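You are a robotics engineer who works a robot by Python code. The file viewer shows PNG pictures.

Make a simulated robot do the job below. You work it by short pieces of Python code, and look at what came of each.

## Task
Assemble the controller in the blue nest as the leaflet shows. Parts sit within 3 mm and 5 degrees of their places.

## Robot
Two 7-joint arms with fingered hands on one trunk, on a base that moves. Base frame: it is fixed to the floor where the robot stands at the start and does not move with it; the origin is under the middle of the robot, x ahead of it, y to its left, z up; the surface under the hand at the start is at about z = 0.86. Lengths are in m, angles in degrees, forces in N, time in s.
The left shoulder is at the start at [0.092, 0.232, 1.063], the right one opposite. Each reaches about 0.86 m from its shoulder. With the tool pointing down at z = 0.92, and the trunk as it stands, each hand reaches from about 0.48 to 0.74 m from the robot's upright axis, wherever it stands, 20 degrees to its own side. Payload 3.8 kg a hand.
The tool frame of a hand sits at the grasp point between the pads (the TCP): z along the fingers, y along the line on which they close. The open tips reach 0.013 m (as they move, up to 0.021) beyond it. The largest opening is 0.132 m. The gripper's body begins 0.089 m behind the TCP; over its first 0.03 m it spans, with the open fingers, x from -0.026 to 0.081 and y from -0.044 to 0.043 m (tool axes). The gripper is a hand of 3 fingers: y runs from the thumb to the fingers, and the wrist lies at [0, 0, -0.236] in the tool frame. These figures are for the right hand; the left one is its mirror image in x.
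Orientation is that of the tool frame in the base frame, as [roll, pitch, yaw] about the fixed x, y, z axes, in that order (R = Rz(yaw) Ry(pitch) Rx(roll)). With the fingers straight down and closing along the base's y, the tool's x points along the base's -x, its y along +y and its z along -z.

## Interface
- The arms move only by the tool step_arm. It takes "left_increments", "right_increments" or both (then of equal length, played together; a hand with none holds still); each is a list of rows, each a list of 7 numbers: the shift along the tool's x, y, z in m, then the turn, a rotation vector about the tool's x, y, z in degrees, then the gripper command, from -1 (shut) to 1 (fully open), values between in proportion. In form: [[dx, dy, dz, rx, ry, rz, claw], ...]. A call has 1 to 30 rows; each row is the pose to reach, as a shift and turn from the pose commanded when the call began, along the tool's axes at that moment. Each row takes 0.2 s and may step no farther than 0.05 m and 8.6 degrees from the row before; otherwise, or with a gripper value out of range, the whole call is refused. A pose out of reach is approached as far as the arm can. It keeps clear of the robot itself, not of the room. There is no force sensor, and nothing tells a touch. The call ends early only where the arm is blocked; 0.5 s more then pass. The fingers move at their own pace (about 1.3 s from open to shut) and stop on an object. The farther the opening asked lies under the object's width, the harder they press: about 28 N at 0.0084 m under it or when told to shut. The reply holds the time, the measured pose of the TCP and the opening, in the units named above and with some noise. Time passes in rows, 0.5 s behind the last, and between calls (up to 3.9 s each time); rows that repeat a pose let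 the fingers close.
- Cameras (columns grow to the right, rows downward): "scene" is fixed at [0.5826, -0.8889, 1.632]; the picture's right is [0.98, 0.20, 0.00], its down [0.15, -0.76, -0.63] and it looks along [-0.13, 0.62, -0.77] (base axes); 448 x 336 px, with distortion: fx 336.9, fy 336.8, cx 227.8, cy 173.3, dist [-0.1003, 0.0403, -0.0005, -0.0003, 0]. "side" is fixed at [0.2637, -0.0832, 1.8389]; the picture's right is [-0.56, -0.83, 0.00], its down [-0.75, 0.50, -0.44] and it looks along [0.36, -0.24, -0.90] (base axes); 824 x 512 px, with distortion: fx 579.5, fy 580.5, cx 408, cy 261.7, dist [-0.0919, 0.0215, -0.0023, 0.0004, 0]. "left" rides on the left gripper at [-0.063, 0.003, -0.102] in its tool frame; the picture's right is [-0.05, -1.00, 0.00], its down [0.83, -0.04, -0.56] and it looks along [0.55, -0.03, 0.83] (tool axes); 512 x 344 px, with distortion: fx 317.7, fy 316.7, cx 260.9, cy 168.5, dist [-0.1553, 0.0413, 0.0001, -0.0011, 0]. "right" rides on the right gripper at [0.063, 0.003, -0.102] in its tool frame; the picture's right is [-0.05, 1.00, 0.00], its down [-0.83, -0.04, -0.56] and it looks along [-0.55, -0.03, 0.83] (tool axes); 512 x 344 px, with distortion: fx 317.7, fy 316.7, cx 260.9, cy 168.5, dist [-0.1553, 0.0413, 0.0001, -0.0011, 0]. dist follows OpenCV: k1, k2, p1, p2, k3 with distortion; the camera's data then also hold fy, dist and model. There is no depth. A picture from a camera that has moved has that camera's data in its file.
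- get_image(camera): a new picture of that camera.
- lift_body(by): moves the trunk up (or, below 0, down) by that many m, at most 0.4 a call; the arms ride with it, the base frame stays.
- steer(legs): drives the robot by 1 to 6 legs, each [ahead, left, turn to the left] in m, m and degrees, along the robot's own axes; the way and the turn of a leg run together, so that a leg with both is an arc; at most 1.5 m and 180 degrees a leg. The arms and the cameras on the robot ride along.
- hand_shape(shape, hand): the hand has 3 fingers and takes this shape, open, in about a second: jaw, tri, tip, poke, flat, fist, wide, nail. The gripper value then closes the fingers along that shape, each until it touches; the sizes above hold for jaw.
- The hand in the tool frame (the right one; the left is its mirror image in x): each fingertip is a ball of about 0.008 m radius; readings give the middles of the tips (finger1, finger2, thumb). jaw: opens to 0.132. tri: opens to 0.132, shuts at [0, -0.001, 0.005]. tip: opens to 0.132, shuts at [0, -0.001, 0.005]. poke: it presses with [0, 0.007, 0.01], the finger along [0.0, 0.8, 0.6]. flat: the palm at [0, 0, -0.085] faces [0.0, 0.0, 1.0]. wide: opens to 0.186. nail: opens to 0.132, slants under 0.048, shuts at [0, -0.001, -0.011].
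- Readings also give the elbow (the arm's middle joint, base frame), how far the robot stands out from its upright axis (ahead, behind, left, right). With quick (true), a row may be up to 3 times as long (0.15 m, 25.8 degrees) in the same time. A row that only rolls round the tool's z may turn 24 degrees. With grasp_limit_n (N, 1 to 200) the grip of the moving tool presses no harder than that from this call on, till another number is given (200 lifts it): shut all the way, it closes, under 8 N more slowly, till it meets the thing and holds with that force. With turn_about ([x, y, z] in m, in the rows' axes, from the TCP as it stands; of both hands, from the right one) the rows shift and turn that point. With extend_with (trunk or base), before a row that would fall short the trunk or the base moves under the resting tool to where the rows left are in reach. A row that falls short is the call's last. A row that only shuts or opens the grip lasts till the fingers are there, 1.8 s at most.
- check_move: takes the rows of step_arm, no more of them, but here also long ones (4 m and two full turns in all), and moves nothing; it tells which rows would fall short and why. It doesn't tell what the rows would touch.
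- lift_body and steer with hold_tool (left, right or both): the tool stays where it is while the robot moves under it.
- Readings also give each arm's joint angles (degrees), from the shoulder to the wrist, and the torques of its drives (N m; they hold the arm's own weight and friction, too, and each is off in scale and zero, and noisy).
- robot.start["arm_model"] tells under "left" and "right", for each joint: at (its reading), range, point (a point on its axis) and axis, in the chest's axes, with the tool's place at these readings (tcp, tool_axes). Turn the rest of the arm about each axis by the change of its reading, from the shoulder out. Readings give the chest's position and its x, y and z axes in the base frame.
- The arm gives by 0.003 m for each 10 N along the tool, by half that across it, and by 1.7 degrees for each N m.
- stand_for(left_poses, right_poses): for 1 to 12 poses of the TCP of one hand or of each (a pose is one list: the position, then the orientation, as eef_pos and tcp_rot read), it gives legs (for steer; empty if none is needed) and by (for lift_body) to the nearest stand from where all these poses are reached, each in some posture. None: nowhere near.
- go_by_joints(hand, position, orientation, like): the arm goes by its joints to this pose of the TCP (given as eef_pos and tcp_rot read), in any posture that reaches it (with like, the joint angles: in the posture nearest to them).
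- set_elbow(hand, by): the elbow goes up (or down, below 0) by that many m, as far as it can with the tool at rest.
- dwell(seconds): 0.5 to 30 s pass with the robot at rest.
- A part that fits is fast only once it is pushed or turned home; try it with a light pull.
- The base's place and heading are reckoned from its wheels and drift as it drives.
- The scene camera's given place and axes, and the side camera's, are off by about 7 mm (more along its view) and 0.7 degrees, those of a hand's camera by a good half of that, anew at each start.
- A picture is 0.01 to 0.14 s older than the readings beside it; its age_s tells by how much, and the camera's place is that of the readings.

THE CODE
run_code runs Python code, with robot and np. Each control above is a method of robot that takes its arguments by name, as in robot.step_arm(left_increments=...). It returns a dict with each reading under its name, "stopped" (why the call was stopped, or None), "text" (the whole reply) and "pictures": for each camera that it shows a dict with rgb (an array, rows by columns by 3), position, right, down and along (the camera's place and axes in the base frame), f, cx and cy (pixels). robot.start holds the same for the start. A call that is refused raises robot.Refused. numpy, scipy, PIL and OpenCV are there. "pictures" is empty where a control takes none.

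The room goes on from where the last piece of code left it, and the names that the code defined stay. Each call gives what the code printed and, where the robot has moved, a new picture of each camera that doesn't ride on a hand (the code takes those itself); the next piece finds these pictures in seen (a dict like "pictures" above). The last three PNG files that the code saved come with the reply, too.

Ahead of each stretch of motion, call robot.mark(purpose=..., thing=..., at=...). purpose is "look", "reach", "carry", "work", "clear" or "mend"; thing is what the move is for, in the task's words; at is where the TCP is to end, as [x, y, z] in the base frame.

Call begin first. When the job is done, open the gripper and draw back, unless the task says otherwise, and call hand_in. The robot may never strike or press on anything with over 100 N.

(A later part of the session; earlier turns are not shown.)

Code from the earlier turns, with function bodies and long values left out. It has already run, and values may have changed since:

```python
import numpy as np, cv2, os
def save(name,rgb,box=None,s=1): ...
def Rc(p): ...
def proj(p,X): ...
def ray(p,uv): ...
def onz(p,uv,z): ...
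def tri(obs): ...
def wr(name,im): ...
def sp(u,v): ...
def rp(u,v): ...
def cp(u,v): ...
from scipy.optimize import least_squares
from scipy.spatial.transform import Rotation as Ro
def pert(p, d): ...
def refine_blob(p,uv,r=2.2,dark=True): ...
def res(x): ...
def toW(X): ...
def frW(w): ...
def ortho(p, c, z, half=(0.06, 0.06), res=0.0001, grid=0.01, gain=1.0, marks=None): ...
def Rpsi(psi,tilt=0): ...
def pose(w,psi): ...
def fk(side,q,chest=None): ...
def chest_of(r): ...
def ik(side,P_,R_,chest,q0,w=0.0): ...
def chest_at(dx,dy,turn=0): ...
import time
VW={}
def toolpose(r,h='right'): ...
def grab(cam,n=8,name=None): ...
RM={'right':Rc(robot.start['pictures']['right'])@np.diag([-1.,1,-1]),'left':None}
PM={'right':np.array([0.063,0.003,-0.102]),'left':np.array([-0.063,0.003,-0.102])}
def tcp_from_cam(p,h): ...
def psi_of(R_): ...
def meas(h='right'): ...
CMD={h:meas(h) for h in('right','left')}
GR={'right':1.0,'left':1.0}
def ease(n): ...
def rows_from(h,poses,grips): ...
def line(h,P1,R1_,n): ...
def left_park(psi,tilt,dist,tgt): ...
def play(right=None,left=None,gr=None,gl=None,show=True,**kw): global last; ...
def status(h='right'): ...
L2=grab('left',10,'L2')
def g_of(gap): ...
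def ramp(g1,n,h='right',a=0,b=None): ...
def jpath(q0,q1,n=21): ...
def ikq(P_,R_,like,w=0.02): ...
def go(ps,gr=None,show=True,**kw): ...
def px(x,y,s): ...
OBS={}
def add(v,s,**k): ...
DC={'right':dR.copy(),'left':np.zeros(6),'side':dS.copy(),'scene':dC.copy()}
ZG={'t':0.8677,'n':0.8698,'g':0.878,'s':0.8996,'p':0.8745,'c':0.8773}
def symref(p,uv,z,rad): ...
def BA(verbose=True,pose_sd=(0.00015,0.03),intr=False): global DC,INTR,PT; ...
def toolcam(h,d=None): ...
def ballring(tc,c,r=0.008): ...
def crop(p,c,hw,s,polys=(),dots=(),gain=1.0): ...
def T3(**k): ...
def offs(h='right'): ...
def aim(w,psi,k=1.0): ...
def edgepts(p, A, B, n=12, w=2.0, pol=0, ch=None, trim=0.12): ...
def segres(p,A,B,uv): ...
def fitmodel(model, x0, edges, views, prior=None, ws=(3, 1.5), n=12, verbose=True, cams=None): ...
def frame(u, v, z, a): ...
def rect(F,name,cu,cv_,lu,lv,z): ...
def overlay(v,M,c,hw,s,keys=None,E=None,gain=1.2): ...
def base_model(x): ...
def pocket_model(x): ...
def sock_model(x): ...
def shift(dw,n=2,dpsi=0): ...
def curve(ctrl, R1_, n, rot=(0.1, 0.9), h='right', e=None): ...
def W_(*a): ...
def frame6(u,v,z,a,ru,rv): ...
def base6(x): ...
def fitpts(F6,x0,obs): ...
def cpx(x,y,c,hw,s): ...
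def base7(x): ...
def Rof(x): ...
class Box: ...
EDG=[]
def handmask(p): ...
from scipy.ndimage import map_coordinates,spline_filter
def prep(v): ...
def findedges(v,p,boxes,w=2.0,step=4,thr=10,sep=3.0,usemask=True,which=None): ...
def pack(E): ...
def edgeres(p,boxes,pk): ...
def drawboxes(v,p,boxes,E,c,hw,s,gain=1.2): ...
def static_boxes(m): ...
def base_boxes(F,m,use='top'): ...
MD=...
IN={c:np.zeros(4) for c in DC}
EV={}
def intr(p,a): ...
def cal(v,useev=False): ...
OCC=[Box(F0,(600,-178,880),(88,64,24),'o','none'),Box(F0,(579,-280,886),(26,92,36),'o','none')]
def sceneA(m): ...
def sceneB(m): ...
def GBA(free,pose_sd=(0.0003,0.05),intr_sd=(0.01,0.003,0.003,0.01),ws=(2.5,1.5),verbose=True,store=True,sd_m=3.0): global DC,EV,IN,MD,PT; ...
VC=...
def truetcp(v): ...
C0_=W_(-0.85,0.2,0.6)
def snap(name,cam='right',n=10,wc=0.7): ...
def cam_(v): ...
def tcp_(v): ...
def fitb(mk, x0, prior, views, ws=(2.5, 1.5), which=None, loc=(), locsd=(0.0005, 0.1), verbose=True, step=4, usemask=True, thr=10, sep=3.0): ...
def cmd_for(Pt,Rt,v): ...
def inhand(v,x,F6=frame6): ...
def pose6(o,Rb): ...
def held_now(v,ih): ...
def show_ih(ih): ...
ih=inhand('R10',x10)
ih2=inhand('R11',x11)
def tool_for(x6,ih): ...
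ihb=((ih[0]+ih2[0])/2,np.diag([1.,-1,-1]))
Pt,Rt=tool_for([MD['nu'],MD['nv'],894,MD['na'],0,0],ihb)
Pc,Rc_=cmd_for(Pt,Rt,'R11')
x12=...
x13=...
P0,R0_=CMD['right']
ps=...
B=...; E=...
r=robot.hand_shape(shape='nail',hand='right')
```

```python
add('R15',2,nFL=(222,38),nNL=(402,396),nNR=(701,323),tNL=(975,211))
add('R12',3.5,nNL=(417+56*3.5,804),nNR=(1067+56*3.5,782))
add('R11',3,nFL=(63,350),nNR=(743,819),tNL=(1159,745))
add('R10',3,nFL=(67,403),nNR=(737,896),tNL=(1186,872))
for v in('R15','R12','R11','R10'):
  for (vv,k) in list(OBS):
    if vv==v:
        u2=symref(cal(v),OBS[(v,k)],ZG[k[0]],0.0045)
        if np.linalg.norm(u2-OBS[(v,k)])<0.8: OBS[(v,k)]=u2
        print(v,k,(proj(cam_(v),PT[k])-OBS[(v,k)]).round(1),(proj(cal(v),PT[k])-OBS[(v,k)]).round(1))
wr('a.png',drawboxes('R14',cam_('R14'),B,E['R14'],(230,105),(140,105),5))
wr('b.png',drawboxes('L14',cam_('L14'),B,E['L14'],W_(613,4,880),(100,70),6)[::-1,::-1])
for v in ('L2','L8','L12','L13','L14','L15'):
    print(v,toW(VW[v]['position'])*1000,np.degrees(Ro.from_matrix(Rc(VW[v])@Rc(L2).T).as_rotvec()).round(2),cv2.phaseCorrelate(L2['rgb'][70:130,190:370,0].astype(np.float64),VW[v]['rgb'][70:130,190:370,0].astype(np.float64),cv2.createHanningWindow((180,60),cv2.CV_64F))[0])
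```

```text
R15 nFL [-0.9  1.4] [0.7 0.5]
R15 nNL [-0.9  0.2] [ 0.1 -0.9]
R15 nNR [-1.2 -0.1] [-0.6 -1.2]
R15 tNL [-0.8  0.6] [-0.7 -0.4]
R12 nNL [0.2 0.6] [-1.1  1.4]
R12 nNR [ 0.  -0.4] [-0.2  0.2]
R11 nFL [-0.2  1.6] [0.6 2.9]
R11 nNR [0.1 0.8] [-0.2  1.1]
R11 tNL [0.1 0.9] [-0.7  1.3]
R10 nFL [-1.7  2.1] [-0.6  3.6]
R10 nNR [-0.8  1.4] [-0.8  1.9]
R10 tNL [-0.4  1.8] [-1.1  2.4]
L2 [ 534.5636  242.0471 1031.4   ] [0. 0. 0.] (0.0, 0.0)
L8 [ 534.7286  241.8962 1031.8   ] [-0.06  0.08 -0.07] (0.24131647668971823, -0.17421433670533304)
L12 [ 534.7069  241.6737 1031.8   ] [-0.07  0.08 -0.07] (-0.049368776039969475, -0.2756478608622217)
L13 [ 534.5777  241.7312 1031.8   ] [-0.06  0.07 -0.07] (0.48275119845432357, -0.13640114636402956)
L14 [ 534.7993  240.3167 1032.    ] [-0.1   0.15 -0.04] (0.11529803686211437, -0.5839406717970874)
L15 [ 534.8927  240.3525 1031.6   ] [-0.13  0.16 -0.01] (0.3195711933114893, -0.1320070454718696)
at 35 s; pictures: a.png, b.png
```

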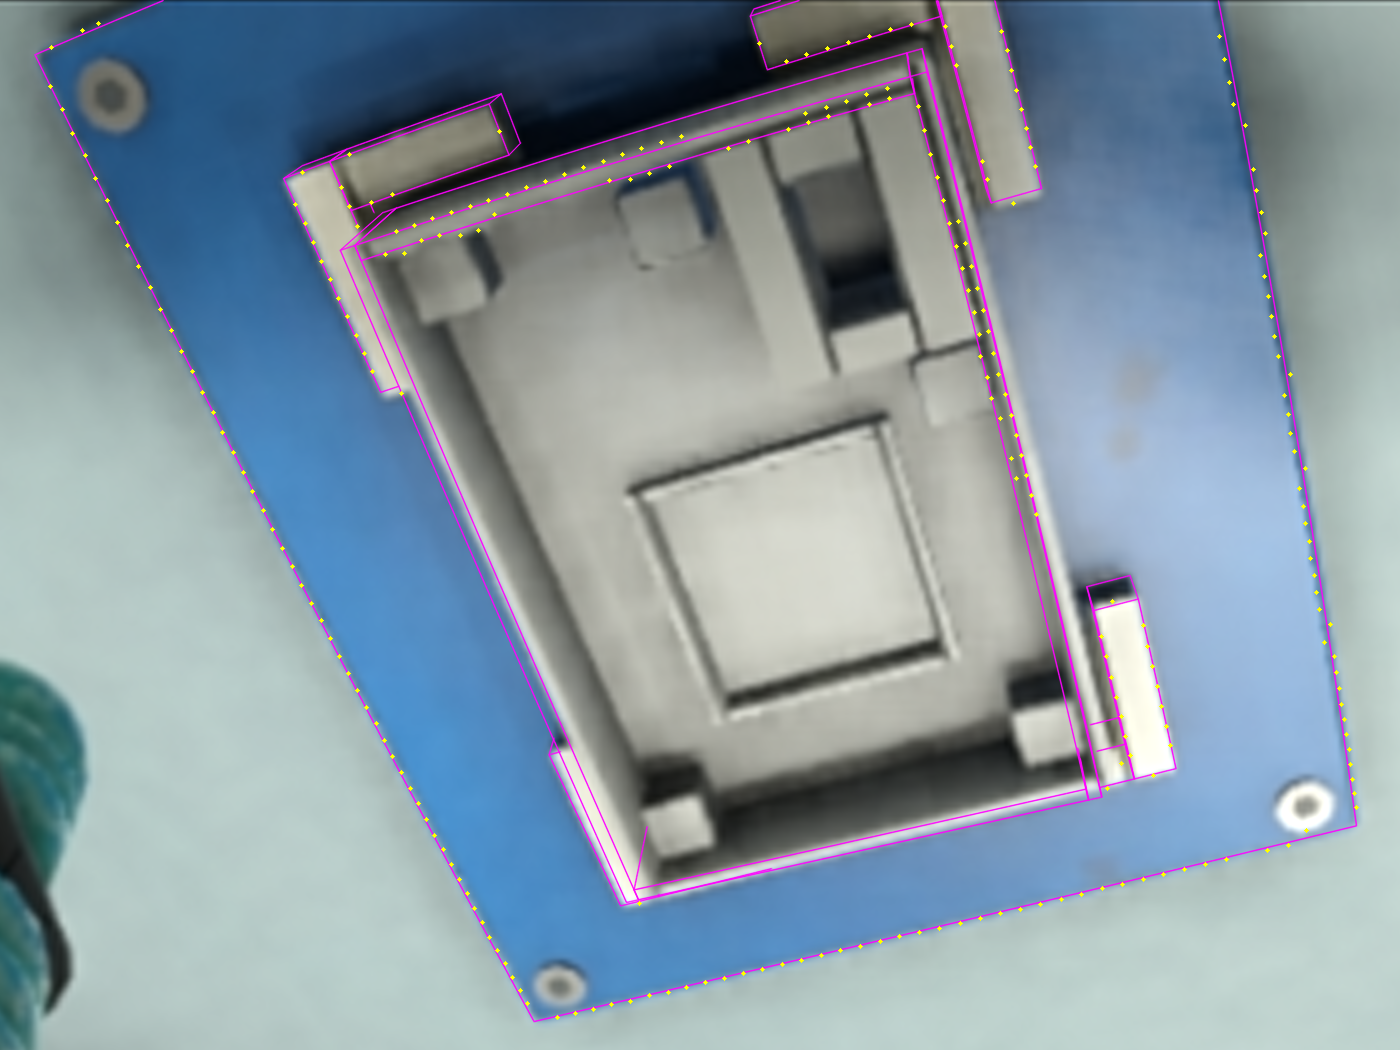

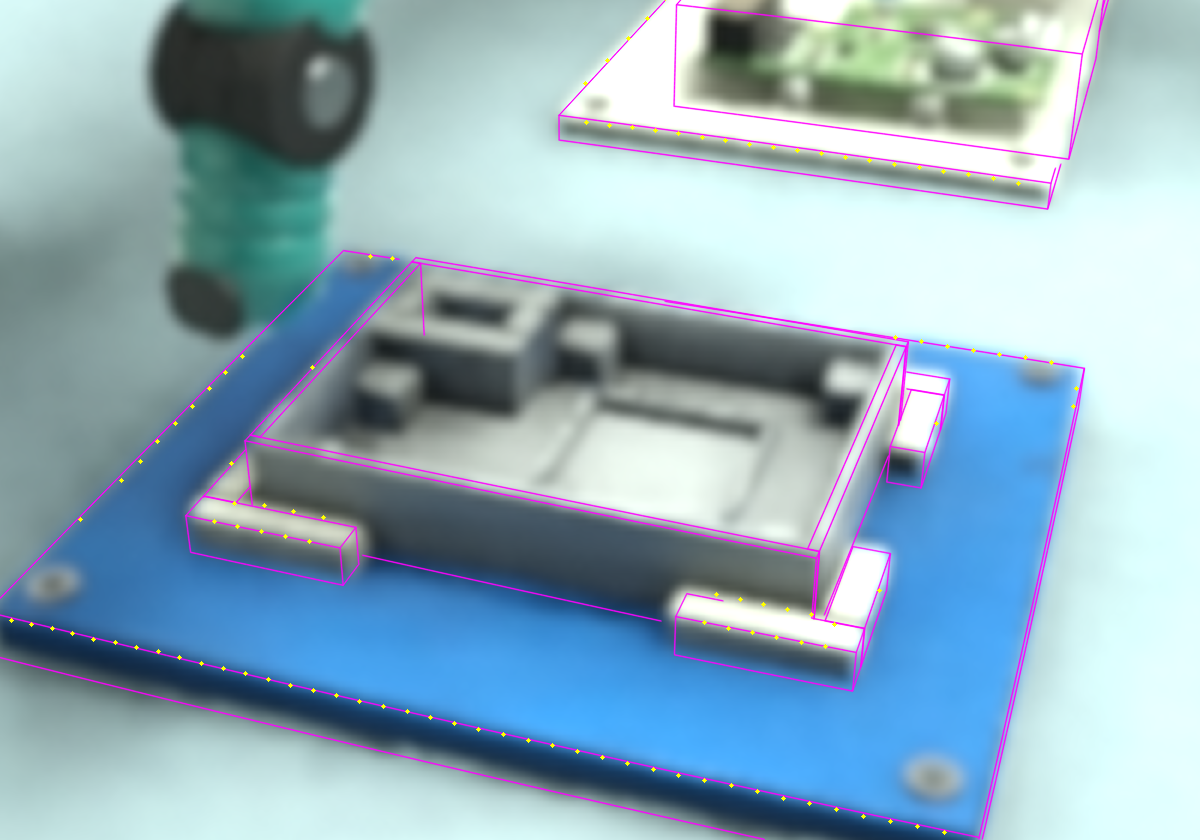

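```python
def findedges(v,p,boxes,w=2.0,step=4,thr=8,sep=3.0,usemask=True,which=None):
    ch,mask=prep(v); Hh,Ww=mask.shape; cand=[]
    for bi,b in enumerate(boxes):
        loc=b.A@(p['position']-b.o)
        for ei,(a_,b_,f1,f2) in enumerate(EDG):
            v1=loc[f1[0]]*f1[1]>b.h[f1[0]]; v2=loc[f2[0]]*f2[1]>b.h[f2[0]]
            if not(v1 or v2): continue
            A,B=b.pt(a_),b.pt(b_)
            Y=(np.array([A,B])-p['position'])@Rc(p).T
            if Y[:,2].min()<0.02: continue
            L=np.linalg.norm(np.diff(proj(p,np.array([A,B])),axis=0))
            if not 7<L<1500: continue
            n=max(1,int((L-6)/step)); t=(3+(np.arange(n)+.5)*(L-6)/n)/L; X_=A+(B-A)*t[:,None]
            Y=(X_-p['position'])@Rc(p).T; ok=np.hypot(Y[:,0],Y[:,1])/Y[:,2]<1.15
            for o_ in boxes:
                if o_ is not b: ok&=~o_.hit(p['position'],X_)
            uv=proj(p,X_); ok&=(uv[:,0]>4)&(uv[:,0]<Ww-5)&(uv[:,1]>4)&(uv[:,1]<Hh-5)
            top=a_[2]==1 and b_[2]==1; vert=a_[2]!=b_[2]
            use={'all':True,'top':top,'topv':top or vert,'none':False}[b.use] if isinstance(b.use,str) else ei in b.use
            pol=getattr(b,'pol',None); inward=None
            if pol is not None and top: inward=b.pt((0,0,1))-(A+B)/2; inward=inward/np.linalg.norm(inward)*1e-4
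            TT_=proj(p,X_+(B-A)*1e-3)-uv; TT_/=np.linalg.norm(TT_,axis=1,keepdims=True)
            for i in np.where(ok)[0]:
                if usemask and mask[int(uv[i,1]),int(uv[i,0])]: continue
                T_=TT_[i]; pv=None
                if inward is not None: pv=np.array(pol,float)*np.sign((proj(p,X_[i]+inward)-uv[i])@[-T_[1],T_[0]])
                cand.append((bi,ei,uv[i],T_,use and (which is None or b.name in which),pv))
    if not cand: return []
    UV=np.array([c[2] for c in cand]);TT=np.array([c[3] for c in cand]);ID=np.array([c[0]*12+c[1] for c in cand]); out=[]
    s=np.arange(-w-.5,w+.51,0.1)
    for bi,ei,c,tt,use,pv in cand:
        if not use: continue
        nn=np.array([-tt[1],tt[0]]); d=UV-c; dn=np.abs(d@nn)
        if ((ID!=bi*12+ei)&(np.abs(d@tt)<step*.7)&(dn<(sep if pv is None else min(sep,1.9)))&(dn>0.4)&(np.abs(TT@tt)>0.9)).any(): continue
        q=c+s[:,None,None]*nn+np.array([-1.2,0,1.2])[None,:,None]*tt
        pr=np.stack([map_coordinates(g,[q[...,1],q[...,0]],order=3,mode='nearest',prefilter=False).mean(1) for g in ch],-1)
        dd=np.linalg.norm(pr[10:]-pr[:-10],axis=1)/np.sqrt(3) if pv is None else (pr[10:]-pr[:-10])@pv
        i=dd.argmax()
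        if 0<i<len(dd)-1 and dd[i]>thr:
            o=0.5*(dd[i-1]-dd[i+1])/(dd[i-1]-2*dd[i]+dd[i+1]-1e-9); out.append((bi,ei,c+(s[i+5]+0.1*o)*nn))
    return out
BR=(.5,.4,.1)
def bx(F,c,d,name,use='top',pol=BR):
    b=Box(F,c,d,name,use); b.pol=pol; return b
print([(i,e[0],e[1]) for i,e in enumerate(EDG) if e[0][2]==1 and e[1][2]==1])
# top edges: 1: v- side, 3: v+ side (along u); 5: u- side, 7: u+ side (along v)
def base_boxes(F,m,inner=True):
    L,Wd,H_,t=m['L'],m['W'],m['H'],m['t']
    B=[bx(F,(0,s*(Wd-t)/2,-H_/2),(L,t,H_),'base',(1,3)) for s in(1,-1)]+[bx(F,(s*(L-t)/2,0,-H_/2),(t,Wd-2*t,H_),'base',(5,7)) for s in(1,-1)]
    B.append(Box(F,(0,0,(-H_+m['fz'])/2),(L-1,Wd-1,H_+m['fz']),'floor','none'))
    if inner:
        o,i=m['po'],m['pi']; h=m['pz']-m['fz']; zc=m['fz']+h/2
        B+=[bx(F,(m['pu'],m['pv']+s*(o+i)/4,zc),(o,(o-i)/2,h),'pocket',(1,3)) for s in(1,-1)]+[bx(F,(m['pu']+s*(o+i)/4,m['pv'],zc),((o-i)/2,i,h),'pocket',(5,7)) for s in(1,-1)]
        h=m['sz']-m['fz']; zc=m['fz']+h/2
        B+=[bx(F,(m['su'],m['sv']+s*(m['sow']+m['siw'])/4,zc),(m['sol'],(m['sow']-m['siw'])/2,h),'sock',(1,3)) for s in(1,-1)]+[bx(F,(m['su']+s*(m['sol']+m['sil'])/4,m['sv'],zc),((m['sol']-m['sil'])/2,m['siw'],h),'sock',(5,7)) for s in(1,-1)]
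        h=m['oz']-m['fz']; zc=m['fz']+h/2
        B+=[bx(F,(m['ou'],s*m['ov'],zc),(m['od'],m['od'],h),'post') for s in(1,-1)]
    return B
MD.update(fz=-13.4,po=30.5,pi=27.7,pz=-9.5,pu=-10,pv=-0.3,sz=-2.5,su=26.4,sv=-17,sow=21.5,siw=9.2,sol=26,sil=16.2,oz=-4.5,ou=-35.3,ov=23.4,od=7.4,Cu=613.6,Cv=4.6,Cz=885.5,Ca=0,tz=861.7)
_sb=static_boxes
def static_boxes(m):
    B=_sb(m)
    for b in B:
        if b.name=='br': b.pol=(.8,.4,-.2); b.o=b.o
    return B
def sceneA(m): return static_boxes(m)+base_boxes(frame(m['Au'],m['Av'],m['Az'],m['Aa']),m)+OCC
def sceneB(m): return static_boxes(m)+base_boxes(frame6(*[m['B'+k] for k in ['u','v','z','a','ru','rv']]),m)+OCC
def sceneC(m): return static_boxes(m)+base_boxes(frame(m['Cu'],m['Cv'],m['Cz'],m['Ca']),m)+OCC
SC={v:sceneA for v in ['R1','R2','R3','R4','R5','R6','L1','L2','S0','C0']}; SC.update({v:sceneB for v in ['R8','R9']}); SC.update({v:sceneC for v in ['R15','L15']})
MD.update(Bru=9.8,Bz=882.3)
# move each view's nominal place to the blend of commanded and reported
def rebase(v,cmd,wc=0.7):
    q=VW[v]
    if 'raw' not in q: q['raw']=q['position'].copy()
    old=q['position']+EV.get(v,np.zeros(6))[:3]@Rc(q)
    q['position']=q['raw']; Pm,_=tcp_from_cam(q,'right'); q['position']=q['raw']+wc*(cmd[0]+C0_-Pm); q['cmd']=cmd
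    EV[v]=np.r_[Rc(q)@(old-q['position']),EV.get(v,np.zeros(6))[3:]]
for v in VC: rebase(v,VC[v])
for v in('R10','R11','R12','R15'): rebase(v,VW[v]['cmd'],0.5 if v!='R10' else 0.3); EV[v]=np.zeros(6)
VW['L15']['position']=L2['position'].copy()
t0=time.time()
GBA([k for k in MD if k not in('H','tz','L','W','fz')],pose_sd=(0.0006,0.12),ws=(2.0,1.3),sd_m=2.0); print(time.time()-t0)
for k in PT: print(k,toW(PT[k])*1000)
B=sceneC(MD);wr('a.png',drawboxes('R15',cam_('R15'),B,findedges('R15',cam_('R15'),B,1.3),(240,100),(100,100),6))
B=sceneA(MD);wr('b.png',drawboxes('R6',cam_('R6'),B,findedges('R6',cam_('R6'),B,1.3),(256,125),(105,115),6))
```

```text
[(1, array([-1., -1.,  1.]), array([ 1., -1.,  1.])), (3, array([-1.,  1.,  1.]), array([1., 1., 1.])), (5, array([-1., -1.,  1.]), array([-1.,  1.,  1.])), (7, array([ 1., -1.,  1.]), array([1., 1., 1.]))]
cost 306.73964245388885 2646
C0 pts 0.18 edges n14 med 0.08  
L1 pts 0.56 edges n70 med 0.45 [ 0.09 -0.15 -0.02] [ 0.03  0.03 -0.08]
L15 pts 0.00 edges n88 med 0.28 [0.2  0.45 0.37] [-0.03  0.02  0.04]
L2 pts 0.32 edges n114 med 0.24 [-0.32 -0.14 -0.29] [-0.01 -0.01  0.09]
R1 pts 0.12 edges n10 med 0.08 [ 0.17 -0.08  0.1 ] [ 0.02  0.06 -0.02]
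R10 pts 0.05 edges n0 med 0.00 [-0.31  0.88 -0.26] [-0.06 -0.05 -0.06]
R11 pts 0.06 edges n0 med 0.00 [ 0.03  0.35 -0.06] [-0.04 -0.01 -0.04]
R12 pts 0.12 edges n0 med 0.00 [ 0.09 -0.09 -0.16] [ 0.   -0.   -0.09]
R15 pts 0.12 edges n358 med 0.12 [-0.75  0.22  0.37] [0.19 0.14 0.07]
R2 pts 0.32 edges n104 med 0.14 [-0.08 -0.25  0.24] [0.09 0.02 0.03]
R3 pts 0.31 edges n171 med 0.09 [0.07 0.42 0.28] [ 0.02 -0.06  0.02]
R4 pts 0.27 edges n58 med 0.14 [0.09 0.25 0.13] [ 0.03 -0.1  -0.  ]
R5 pts 0.40 edges n253 med 0.11 [-0.5  -0.31 -0.22] [-0.04  0.05  0.09]
R6 pts 0.23 edges n332 med 0.12 [ 0.   -0.16  0.19] [-0.04  0.02  0.09]
R8 pts 0.28 edges n239 med 0.13 [ 0.76 -0.18 -0.23] [-0.1   0.01 -0.03]
R9 pts 0.00 edges n369 med 0.10 [ 0.3  -0.83 -0.46] [-0.07 -0.03 -0.05]
S0 pts 0.14 edges n75 med 0.13  
right [-0.81  2.53 -3.89] [-0.55  0.24 -0.09] [ 0.471 -0.53  -0.473  0.001] sd [0.5  0.64 0.88] [0.263 0.618 1.02  0.001]
left [-0.13  1.87  3.07] [-0.07  0.28  0.65] [ 0.683 -0.018 -0.825 -0.001] sd [0.89 0.93 1.92] [0.554 1.718 1.504 0.004]
side [-0.15  3.87  2.43] [-0.11  0.51  0.36] [ 0.12   1.452 -1.423 -0.001] sd [3.01 3.14 6.38] [0.616 2.766 2.788 0.01 ]
scene [-1.02  4.88 -6.13] [-0.4   0.31  0.21] [-0.938 -1.687 -2.386 -0.   ] sd [3.38 4.13 7.59] [0.864 2.442 2.736 0.01 ]
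{'nu': 613.79, 'nv': 3.56, 'nz': 868.06, 'na': -0.18, 'nl': 139.09, 'nw': 118.99, 'biu': 43.77, 'biv': 31.77, 'bt': 5.36, 'bh': 6.61, 'bgu': 23.97, 'bgv': 13.85, 'ru': 612.55, 'rv': -235.97, 'rz': 865.7, 'ra': -0.28, 'rl': 109.4, 'rw': 198.85, 't': 1.54, 'Au': 774.76, 'Av': -134.07, 'Az': 876.56, 'Aa': 4.54, 'Bu': 670.78, 'Bv': -74.48, 'Bz': 881.78, 'Ba': -2.62, 'Bru': 9.91, 'Brv': 0.54, 'po': 31.11, 'pi': 28.91, 'pz': -9.55, 'pu': -10.0, 'pv': -0.01, 'sz': -0.07, 'su': 27.06, 'sv': -17.2, 'sow': 20.81, 'siw': 9.82, 'sol': 24.8, 'sil': 15.47, 'oz': -4.63, 'ou': -35.57, 'ov': 23.37, 'od': 7.63, 'Cu': 613.32, 'Cv': 3.99, 'Cz': 884.68, 'Ca': -0.12}
32.62117910385132
chole1 [ 865.4379 -277.0388  877.7037]
chole2 [ 883.9118 -307.9049  878.0914]
g1 [ 612.3382 -202.9013  877.3607]
g2 [ 583.7716 -202.7768  877.3605]
g3 [ 618.5471 -181.4404  877.3534]
g4 [ 566.2296 -155.7298  877.3779]
nFL [676.7995  56.2502 869.8415]
nFR [676.3815 -49.5267 869.85  ]
nNL [550.9544  56.5246 869.8679]
nNR [550.5783 -49.1434 869.8378]
pink [ 625.9255 -287.5403  873.042 ]
s1 [ 585.5603 -249.686   899.7372]
s2 [ 579.6845 -249.7607  900.2471]
s3 [ 573.6612 -249.6614  899.7384]
tFL [ 661.2315 -143.2824  867.1237]
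tFR [ 660.1792 -329.037   867.1248]
tNL [ 565.5761 -143.1323  867.1764]
tNR [ 564.59   -328.7747  867.1511]
at 35 s; pictures: a.png, b.png
```

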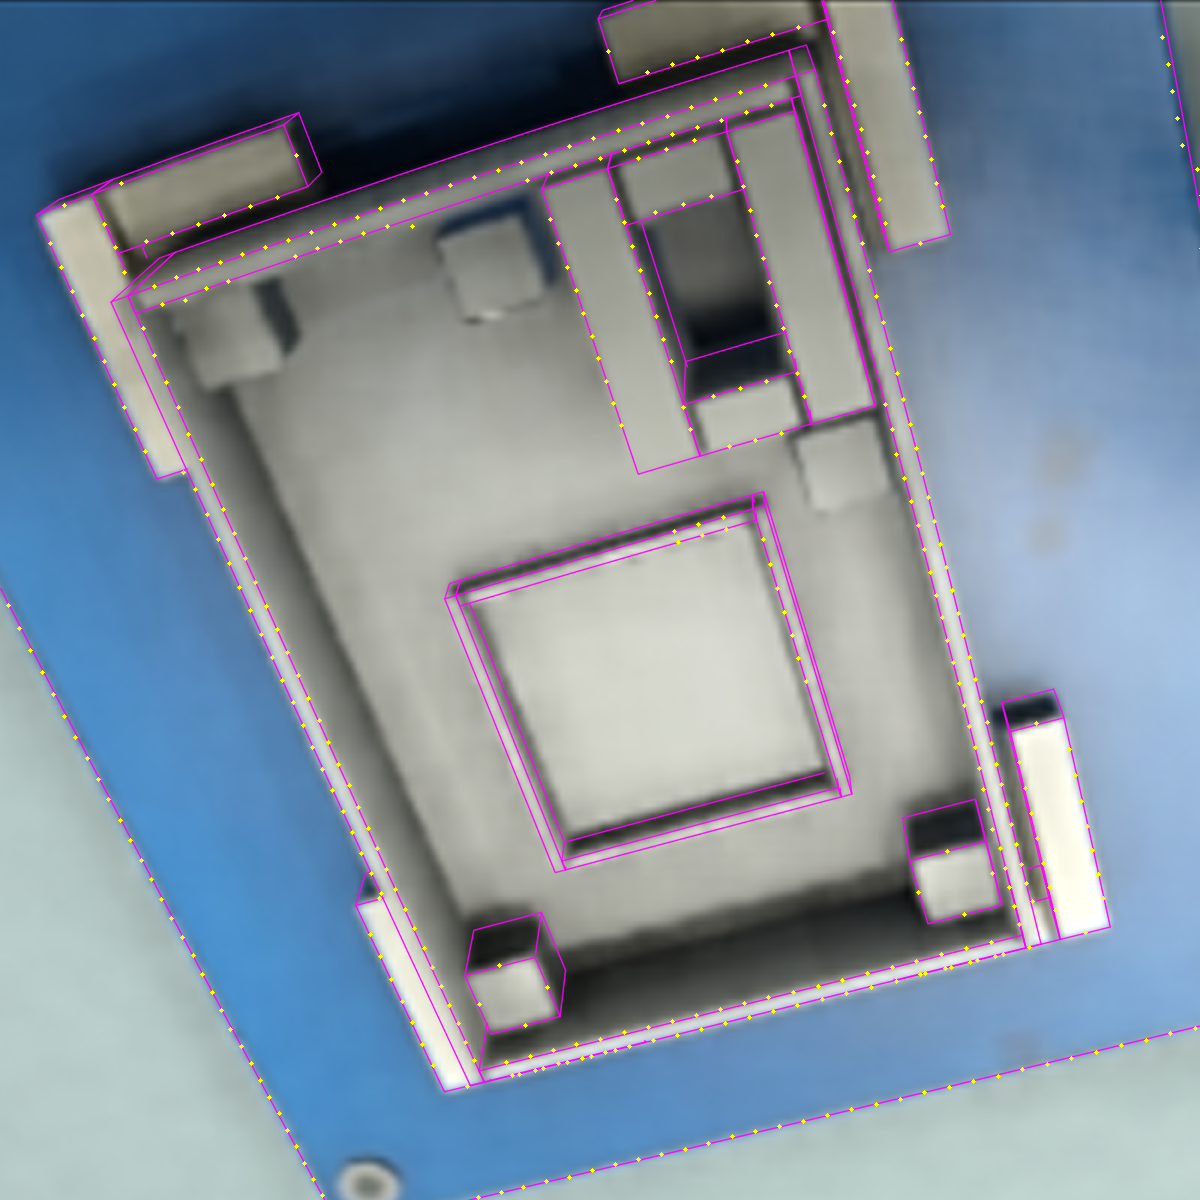

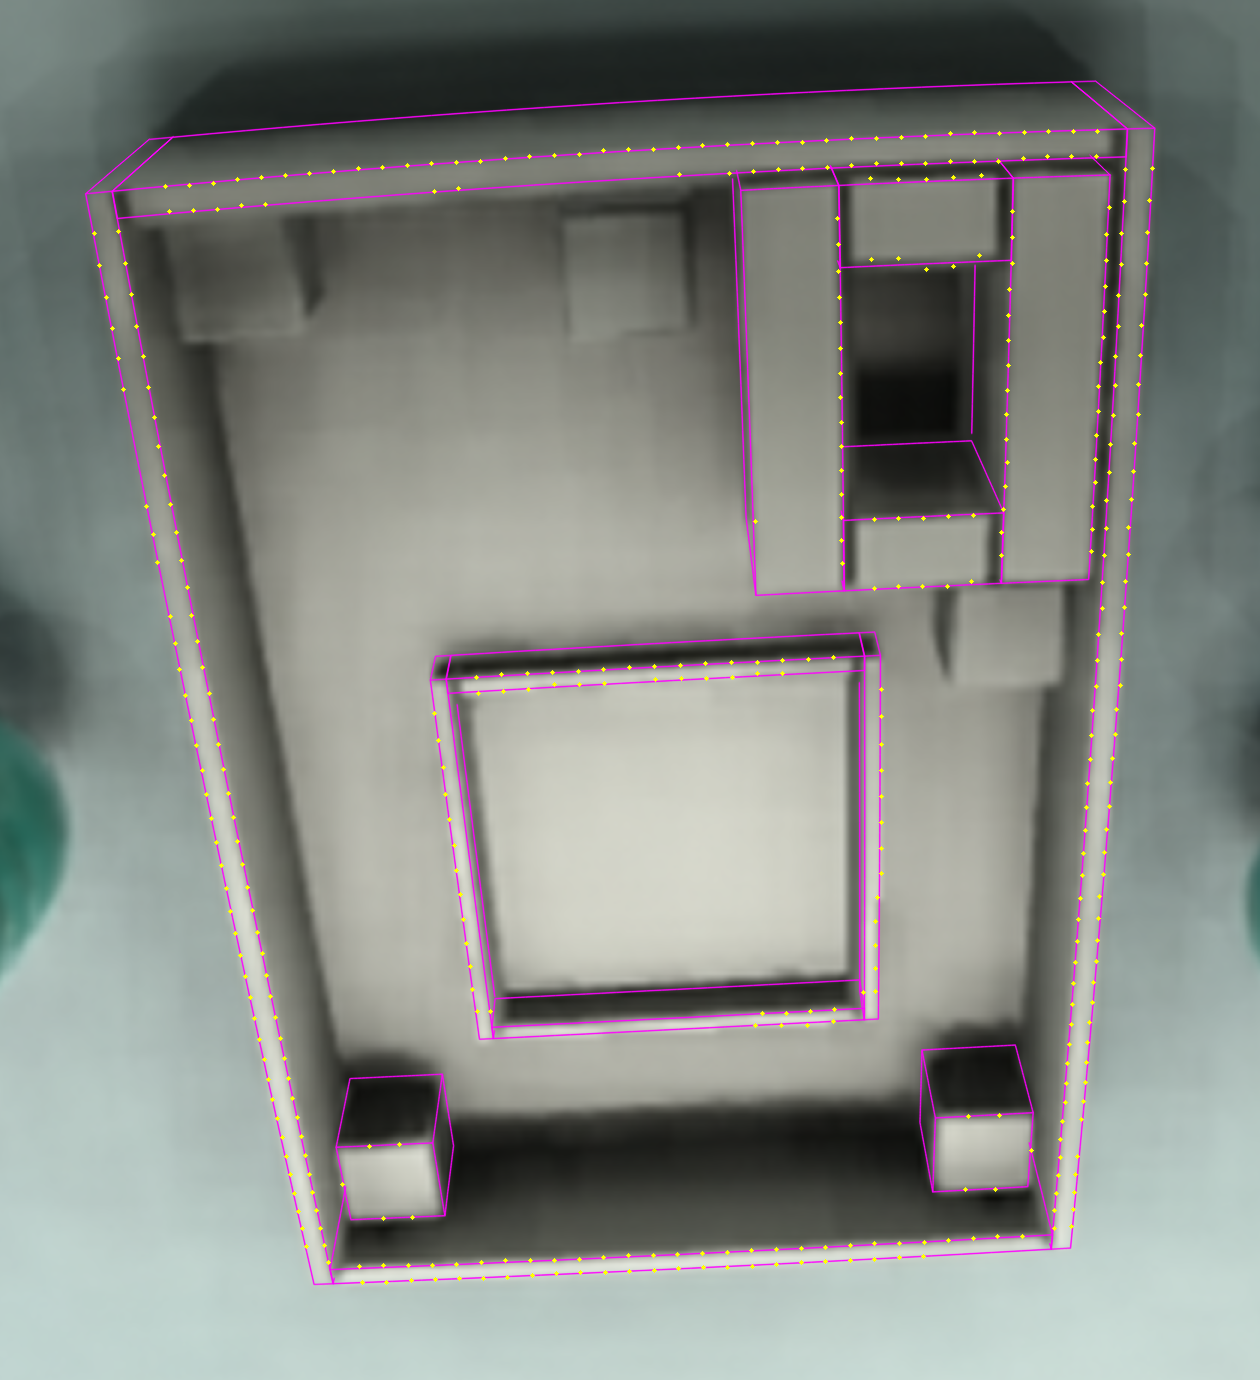

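```python
def pad_boxes(F,m):
    a=bx(F,(0,0,-m[2]/2),(m[0],m[1],m[2]),'pad',pol=BR)
    b=bx(F,(0,0,m[5]/2-0.01),(m[3],m[4],m[5]),'pink',pol=(0.3,-0.9,-0.3))
    return [a,b]
def padmk(x): return pad_boxes(frame(*x[:4]),x[4:])
for v in ('R1','R2','R4'): pass
xq,E,B=fitb(padmk,[625.9,-287.5,872.5,-10,26,26,6.5,22.5,22.5,0.6],[1,1,1,3,1.5,1.5,.1,1.5,1.5,.3],['R2','R4','R1','L1'],ws=(2,1.3),step=3)
wr('a.png',np.hstack([drawboxes(v,cam_(v),B,E[v],W_(*xq[:3]),(28,28),12,1.0) for v in('R2','R4')]))
ps=curve([W_(616,-60,945),W_(622,-250,945),W_(626,-287.5,935),W_(626,-287.5,905)],Rpsi(180+xq[3]),13)
go(ps,gr=ramp(g_of(0.038),13,b=10))
snap('R16'); snap('L16','left'); snap('C16','scene',5); snap('S16','side',5); save('b.png',VW['R16']['rgb'],None,3)
```

```text
x [ 625.3  -287.29  872.68  -11.89   25.57   24.98    6.5    22.28   22.5     0.61] sd [0.58 0.25 0.97 1.05 1.02 0.35 0.1  1.03 1.5  0.3 ]
   R2 0 med 0.00 
   R4 17 med 0.03 
   R1 0 med 0.00 
   L1 0 med 0.00 
t 38.1 TCP W [ 624.8843 -288.0855  904.1933] psi 167.61 | meas-cmd mm [-1.1157 -0.5855 -0.8067] rot [-0.    0.37 -0.5 ]
  read-cam [ 1.0008 -0.484   0.0067] gap 0.0397 tips [[0.0119, 0.0272, -0.0112], [-0.0118, 0.0268, -0.011], [0.0002, -0.029, -0.0116]]
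  q [111.4, 102.5, -71.3, 122.1, -73.3, 89.6, -25.4] tau [7.12, 3.76, 5.32, -0.06, 0.01, 0.16, 0.2] chest [0.209, -0.0741, 1.0482]
at 38 s; pictures: scene, side, a.png, b.png
```

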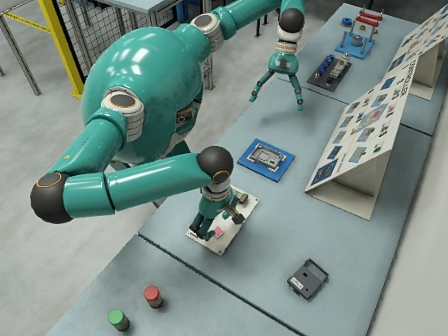

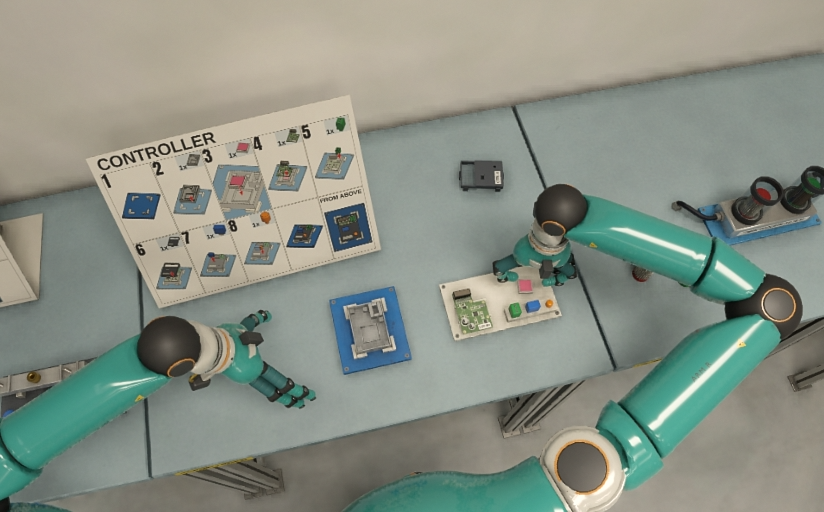

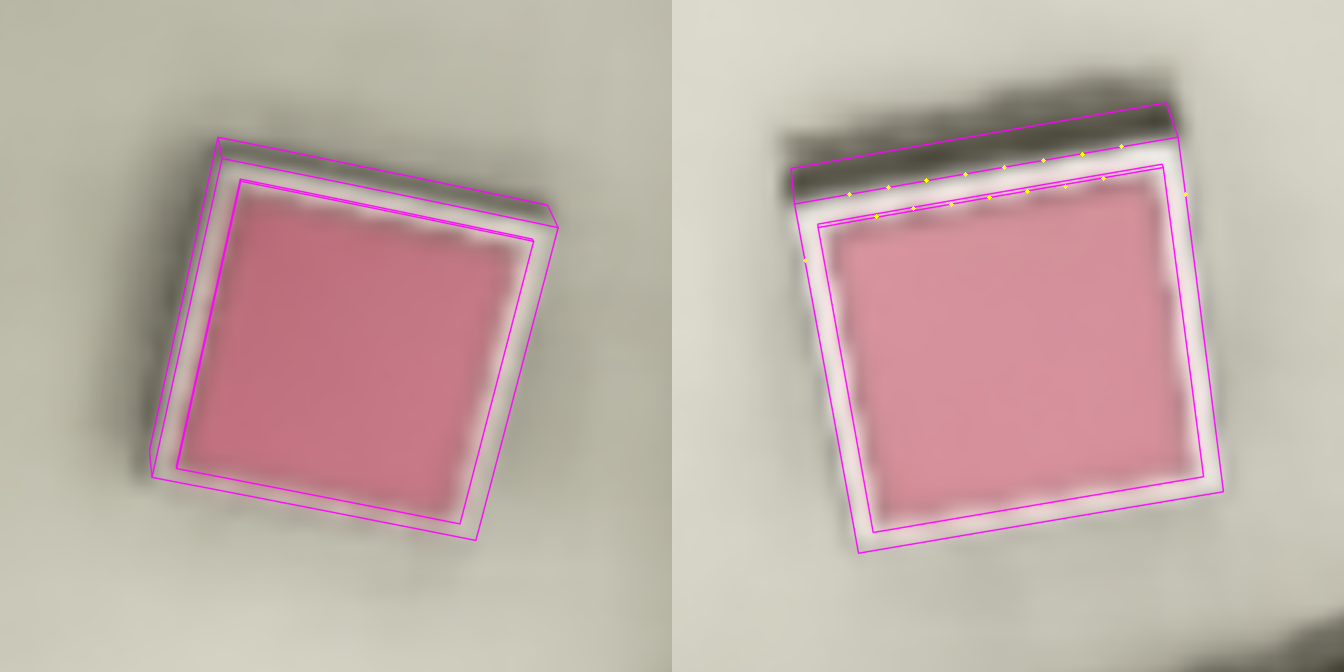

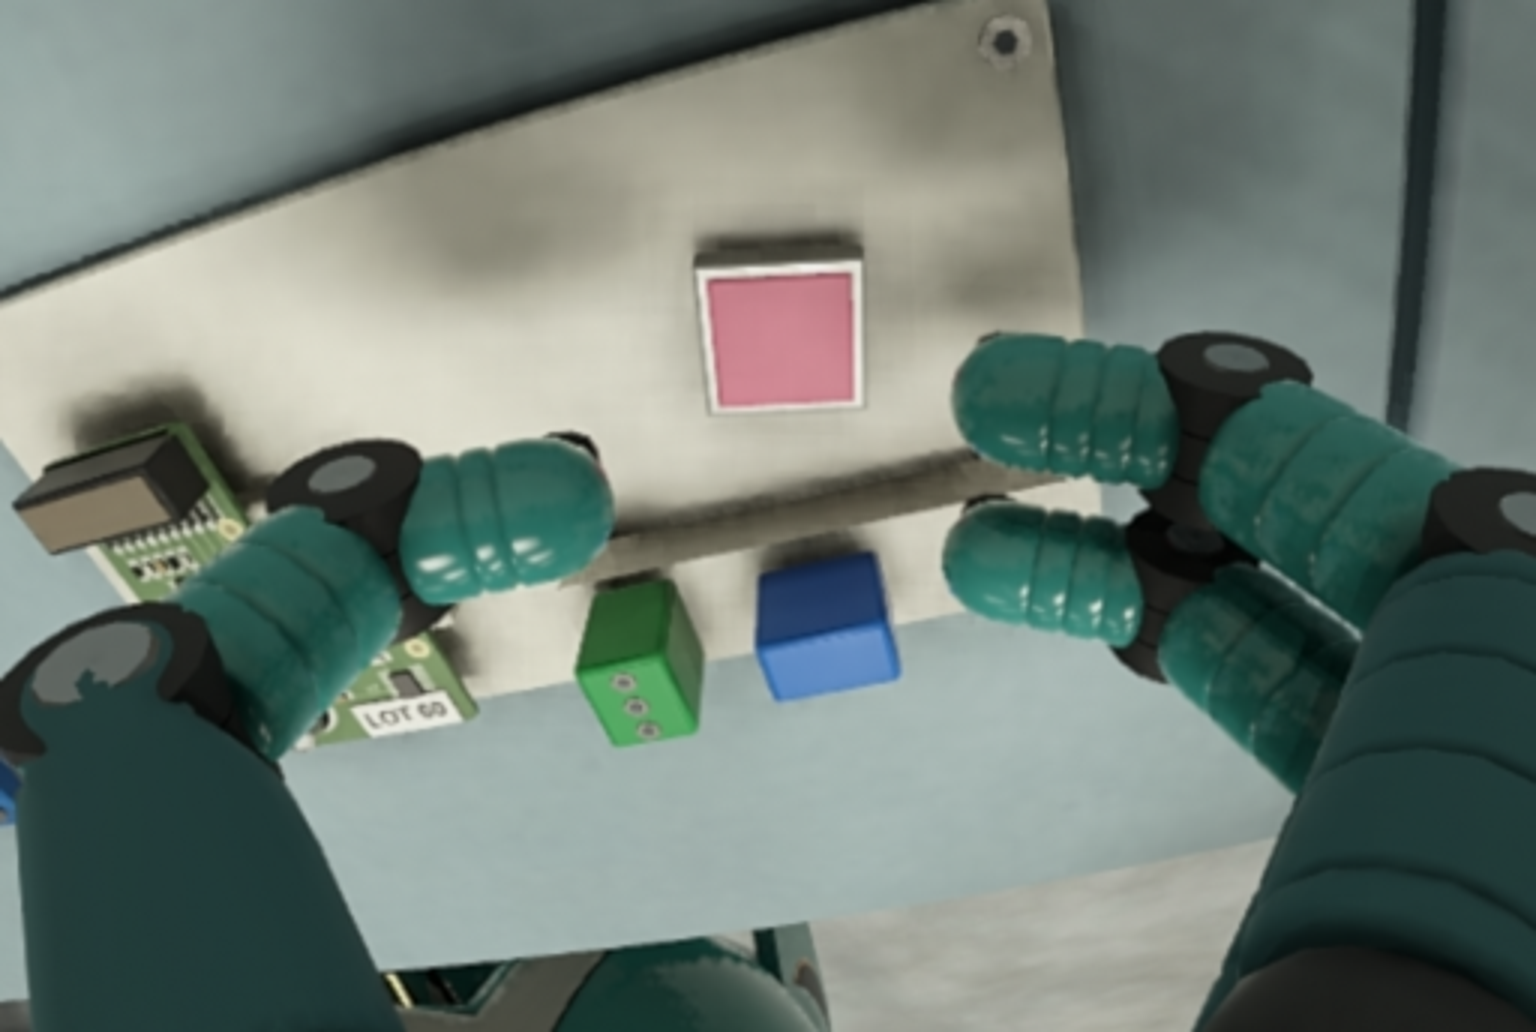

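```python
def toolcam(h):
    p=dict(VW['R2' if h=='right' else 'L2']); p['position']=PM[h].copy(); p['right'],p['down'],p['along']=RM[h]
    return intr(pert(p,DC[h]),IN[h])
tc=toolcam('right')
def onx(uv,x):
    d=ray(tc,uv)[0]; return (tc['position']+d*(x-tc['position'][0])/d[0])*1000
DIP={'R2':((1415,345),(183,477)),'R5':((1310,335),(328,469)),'R7':((1220,330),(405,462)),'R8':((1003,324),(598,445)),'R16':((1238,357),(342,474))}
PIP={'R2':((1500,503),(137,647)),'R5':((1510,503),(100,660)),'R7':((1438,490),(148,643)),'R8':((1240,459),(323,590)),'R16':(None,(100,662))}
for xo in (0.0085,0.010,0.0115):
  print(xo)
  for v in DIP:
    t=np.array(VW[v]['read']['right_fingertips'])*1000; s=''
    for j,ti,x in((0,0,0.012+xo),(1,2,xo)):
        d=onx(px(*DIP[v][j],3),x); e=d[1:]-t[ti,1:]
        s+=' | tip %s dip %s len %.1f ang %.0f'%(t[ti,1:].round(1),d[1:].round(1),np.hypot(*e),np.degrees(np.arctan2(abs(e[0]),-e[1])))
        if PIP[v][j]: s+=' pip %s'%onx(px(*PIP[v][j],3),x+0.0015)[1:].round(0)
    print('  ',v,s)
tips=VW['R16']['read']['right_fingertips']
wr('a.png',np.hstack([crop(VW['R16'],proj(tc,np.array(t)),(35,35),7,[ballring(tc,t)],[proj(tc,np.array(t))],1.5) for t in tips]))
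def pad_boxes(F,m):
    return [bx(F,(0,0,-m[2]/2),(m[0],m[1],m[2]),'pad',pol=BR),bx(F,(0,0,-0.1),(m[3],m[3],0.2),'pink',pol=(0.3,-0.9,-0.3))]
add('R16',3,tFR=(1004,42),s1=(623,682),s2=(636,707),s3=(649,731),g3=(228,528))
def locate(v,sd=(0.0006,0.12)):
    ks=[k for vv,k in OBS if vv==v]; X_=np.array([PT[k] for k in ks]); uv=np.array([OBS[(v,k)] for k in ks]); e0=EV.get(v,np.zeros(6)).copy(); sc=np.r_[[sd[0]]*3,[np.radians(sd[1])]*3]
    c=VW[v]['cam']
    s=least_squares(lambda e:np.r_[(proj(intr(pert(VW[v],DC[c]+e0+e*sc),IN[c]),X_)-uv).ravel()/0.3,e],np.zeros(6),loss='soft_l1')
    EV[v]=e0+s.x*sc; print('loc',v,(s.x*sc*np.r_[[1000]*3,[57.3]*3]).round(2),'res',(s.fun[:-6]*0.3).round(1))
locate('R16')
xq,E,B=fitb(padmk,[625.6,-287.4,872.7,-11.5,25.3,25.3,6.4,21.5],[1,1,1,3,1.5,1.5,.1,1.5],['R2','R4','R16'],ws=(2,1.3),step=3,sep=0.5)
wr('b.png',np.hstack([drawboxes(v,cam_(v),B,E[v],W_(*xq[:3]),(36,36),9,1.0) for v in('R16','R4')]))
```

```text
0.0085
   R2  | tip [74.6  5.5] dip [ 68.8 -18. ] len 24.2 ang 14 pip [ 57. -50.] | tip [-74.7   4. ] dip [-72.  -15.1] len 19.3 ang 8 pip [-58. -47.]
   R5  | tip [49.   5.4] dip [ 57.8 -15.1] len 22.3 ang 23 pip [ 58. -50.] | tip [-50.    3.9] dip [-53. -15.] len 19.1 ang 9 pip [-61. -49.]
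   R7  | tip [36.4  5.4] dip [ 48.1 -13.4] len 22.1 ang 32 pip [ 53. -48.] | tip [-36.6   3.9] dip [-43.7 -14.3] len 19.5 ang 21 pip [-58. -47.]
   R8  | tip [8.3 4.8] dip [ 24.6 -10.4] len 22.3 ang 47 pip [ 38. -42.] | tip [-10.7   4. ] dip [-21.2 -12.5] len 19.5 ang 33 pip [-43. -40.]
   R16  | tip [ 27.2 -11.2] dip [ 47.3 -20.1] len 22.0 ang 66 | tip [-29.  -11.6] dip [-50.8 -16.3] len 22.3 ang 78 pip [-61. -49.]
0.01
   R2  | tip [74.6  5.5] dip [ 66.4 -21.1] len 27.9 ang 17 pip [ 55. -52.] | tip [-74.7   4. ] dip [-70.  -17.6] len 22.2 ang 12 pip [-57. -49.]
   R5  | tip [49.   5.4] dip [ 55.9 -18.3] len 24.7 ang 16 pip [ 56. -52.] | tip [-50.    3.9] dip [-51.5 -17.5] len 21.5 ang 4 pip [-60. -51.]
   R7  | tip [36.4  5.4] dip [ 46.5 -16.7] len 24.3 ang 25 pip [ 51. -50.] | tip [-36.6   3.9] dip [-42.5 -16.8] len 21.5 ang 16 pip [-56. -48.]
   R8  | tip [8.3 4.8] dip [ 23.8 -13.8] len 24.2 ang 40 pip [ 37. -44.] | tip [-10.7   4. ] dip [-20.6 -15.1] len 21.5 ang 27 pip [-42. -41.]
   R16  | tip [ 27.2 -11.2] dip [ 45.7 -23.2] len 22.1 ang 57 | tip [-29.  -11.6] dip [-49.3 -18.8] len 21.5 ang 71 pip [-59. -51.]
0.0115
   R2  | tip [74.6  5.5] dip [ 64.1 -24.2] len 31.6 ang 19 pip [ 53. -54.] | tip [-74.7   4. ] dip [-67.9 -20.2] len 25.1 ang 16 pip [-55. -51.]
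   R5  | tip [49.   5.4] dip [ 53.9 -21.5] len 27.4 ang 10 pip [ 54. -54.] | tip [-50.    3.9] dip [-50. -20.] len 23.9 ang 0 pip [-58. -52.]
   R7  | tip [36.4  5.4] dip [ 44.9 -20. ] len 26.7 ang 18 pip [ 49. -52.] | tip [-36.6   3.9] dip [-41.2 -19.3] len 23.7 ang 11 pip [-54. -50.]
   R8  | tip [8.3 4.8] dip [ 23.  -17.2] len 26.5 ang 34 pip [ 35. -47.] | tip [-10.7   4. ] dip [-19.9 -17.7] len 23.5 ang 23 pip [-41. -43.]
   R16  | tip [ 27.2 -11.2] dip [ 44.2 -26.2] len 22.7 ang 48 | tip [-29.  -11.6] dip [-47.9 -21.2] len 21.2 ang 63 pip [-58. -52.]
loc R16 [-0.12 -0.18  0.31  0.02  0.04 -0.17] res [ 0.  -0.1  0.1 -0.1 -0.   0.3 -0.4 -0.5  0.2  0.7]
x [ 625.74 -287.34  873.79  -11.86   25.02   24.69    6.4    22.  ] sd [0.1  0.04 0.24 0.26 0.11 0.11 0.1  0.08]
   R2 40 med 0.08 
   R4 56 med 0.11 
   R16 109 med 0.17
at 38 s; pictures: a.png, b.png
```

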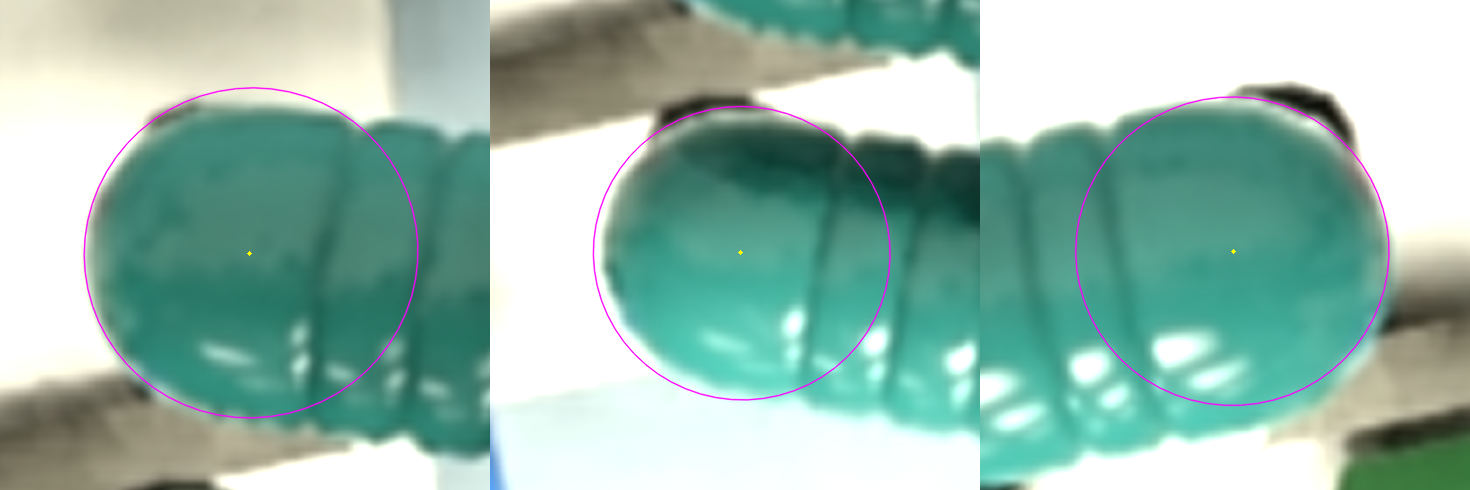

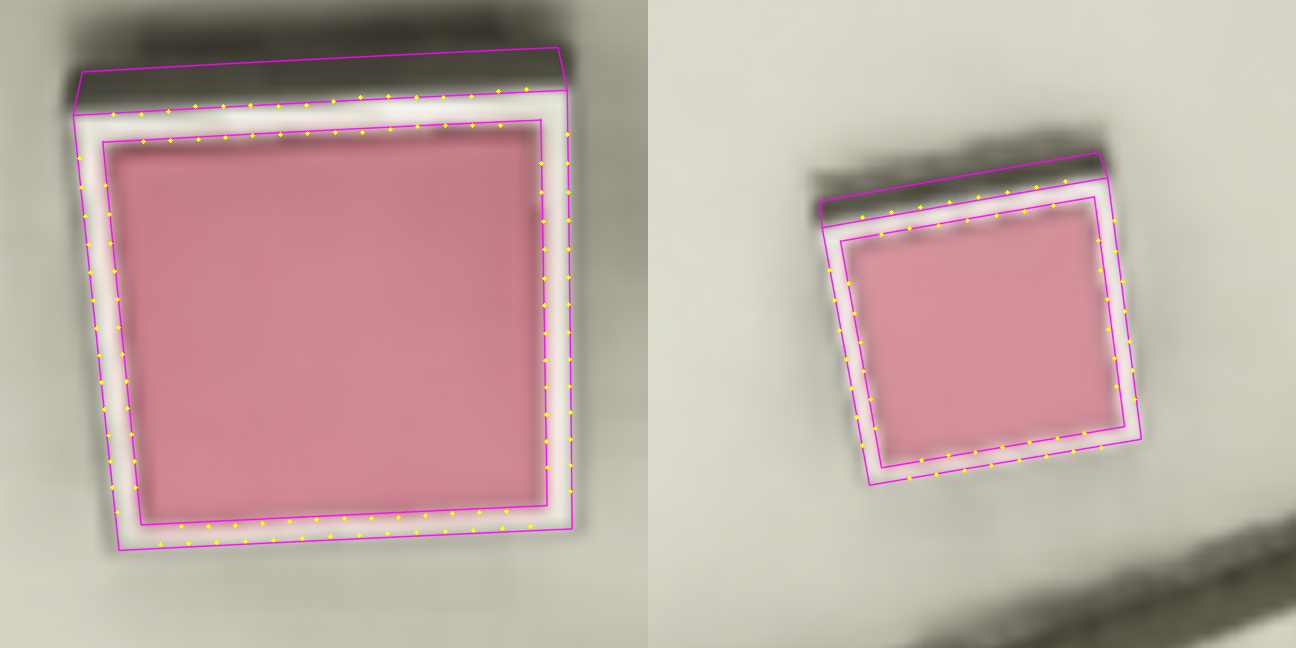

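```python
Pc,Rc_=cmd_for(W_(xq[0],xq[1],866.0)+Rpsi(180+xq[3])@np.array([0,0.0007,0]),Rpsi(180+xq[3]),'R16')
print(toW(Pc)*1000)
ps=line('right',Pc,Rc_,5)
go(ps+[ps[-1]]*2,gr=[g_of(0.036)]*6+[-1],grasp_limit_n=5)
snap('R17'); snap('L17','left'); save('a.png',VW['R17']['rgb'],None,3)
xq17,E,B=fitb(lambda x:padmk(np.r_[x,xq[4:]]),xq[:4],[1.5,1.5,1,3],['R17'],ws=(3,1.3),step=3,sep=0.5,usemask=False)
```

```text
[ 626.498  -288.0435  866.2049]
t 40.8 TCP W [ 625.1731 -287.9436  868.5877] psi 168.25 | meas-cmd mm [-1.3249  0.0999  2.3827] rot [-0.19  0.1  -0.22]
  read-cam [ 1.2146 -0.5401 -1.5877] gap 0.02 tips [[0.0117, 0.0163, -0.0111], [-0.012, 0.0163, -0.0112], [-0.0004, -0.0209, -0.0122]]
  q [108.0, 101.9, -75.4, 124.2, -78.2, 83.3, -24.9] tau [7.0, 3.52, 5.19, 0.37, 0.08, 0.24, 0.06] chest [0.2078, -0.0735, 1.0514]
x [ 625.89 -287.42  873.52  -12.06] sd [0.2  0.12 0.37 0.39]
   R17 85 med 0.44
at 41 s; pictures: scene, side, a.png
```

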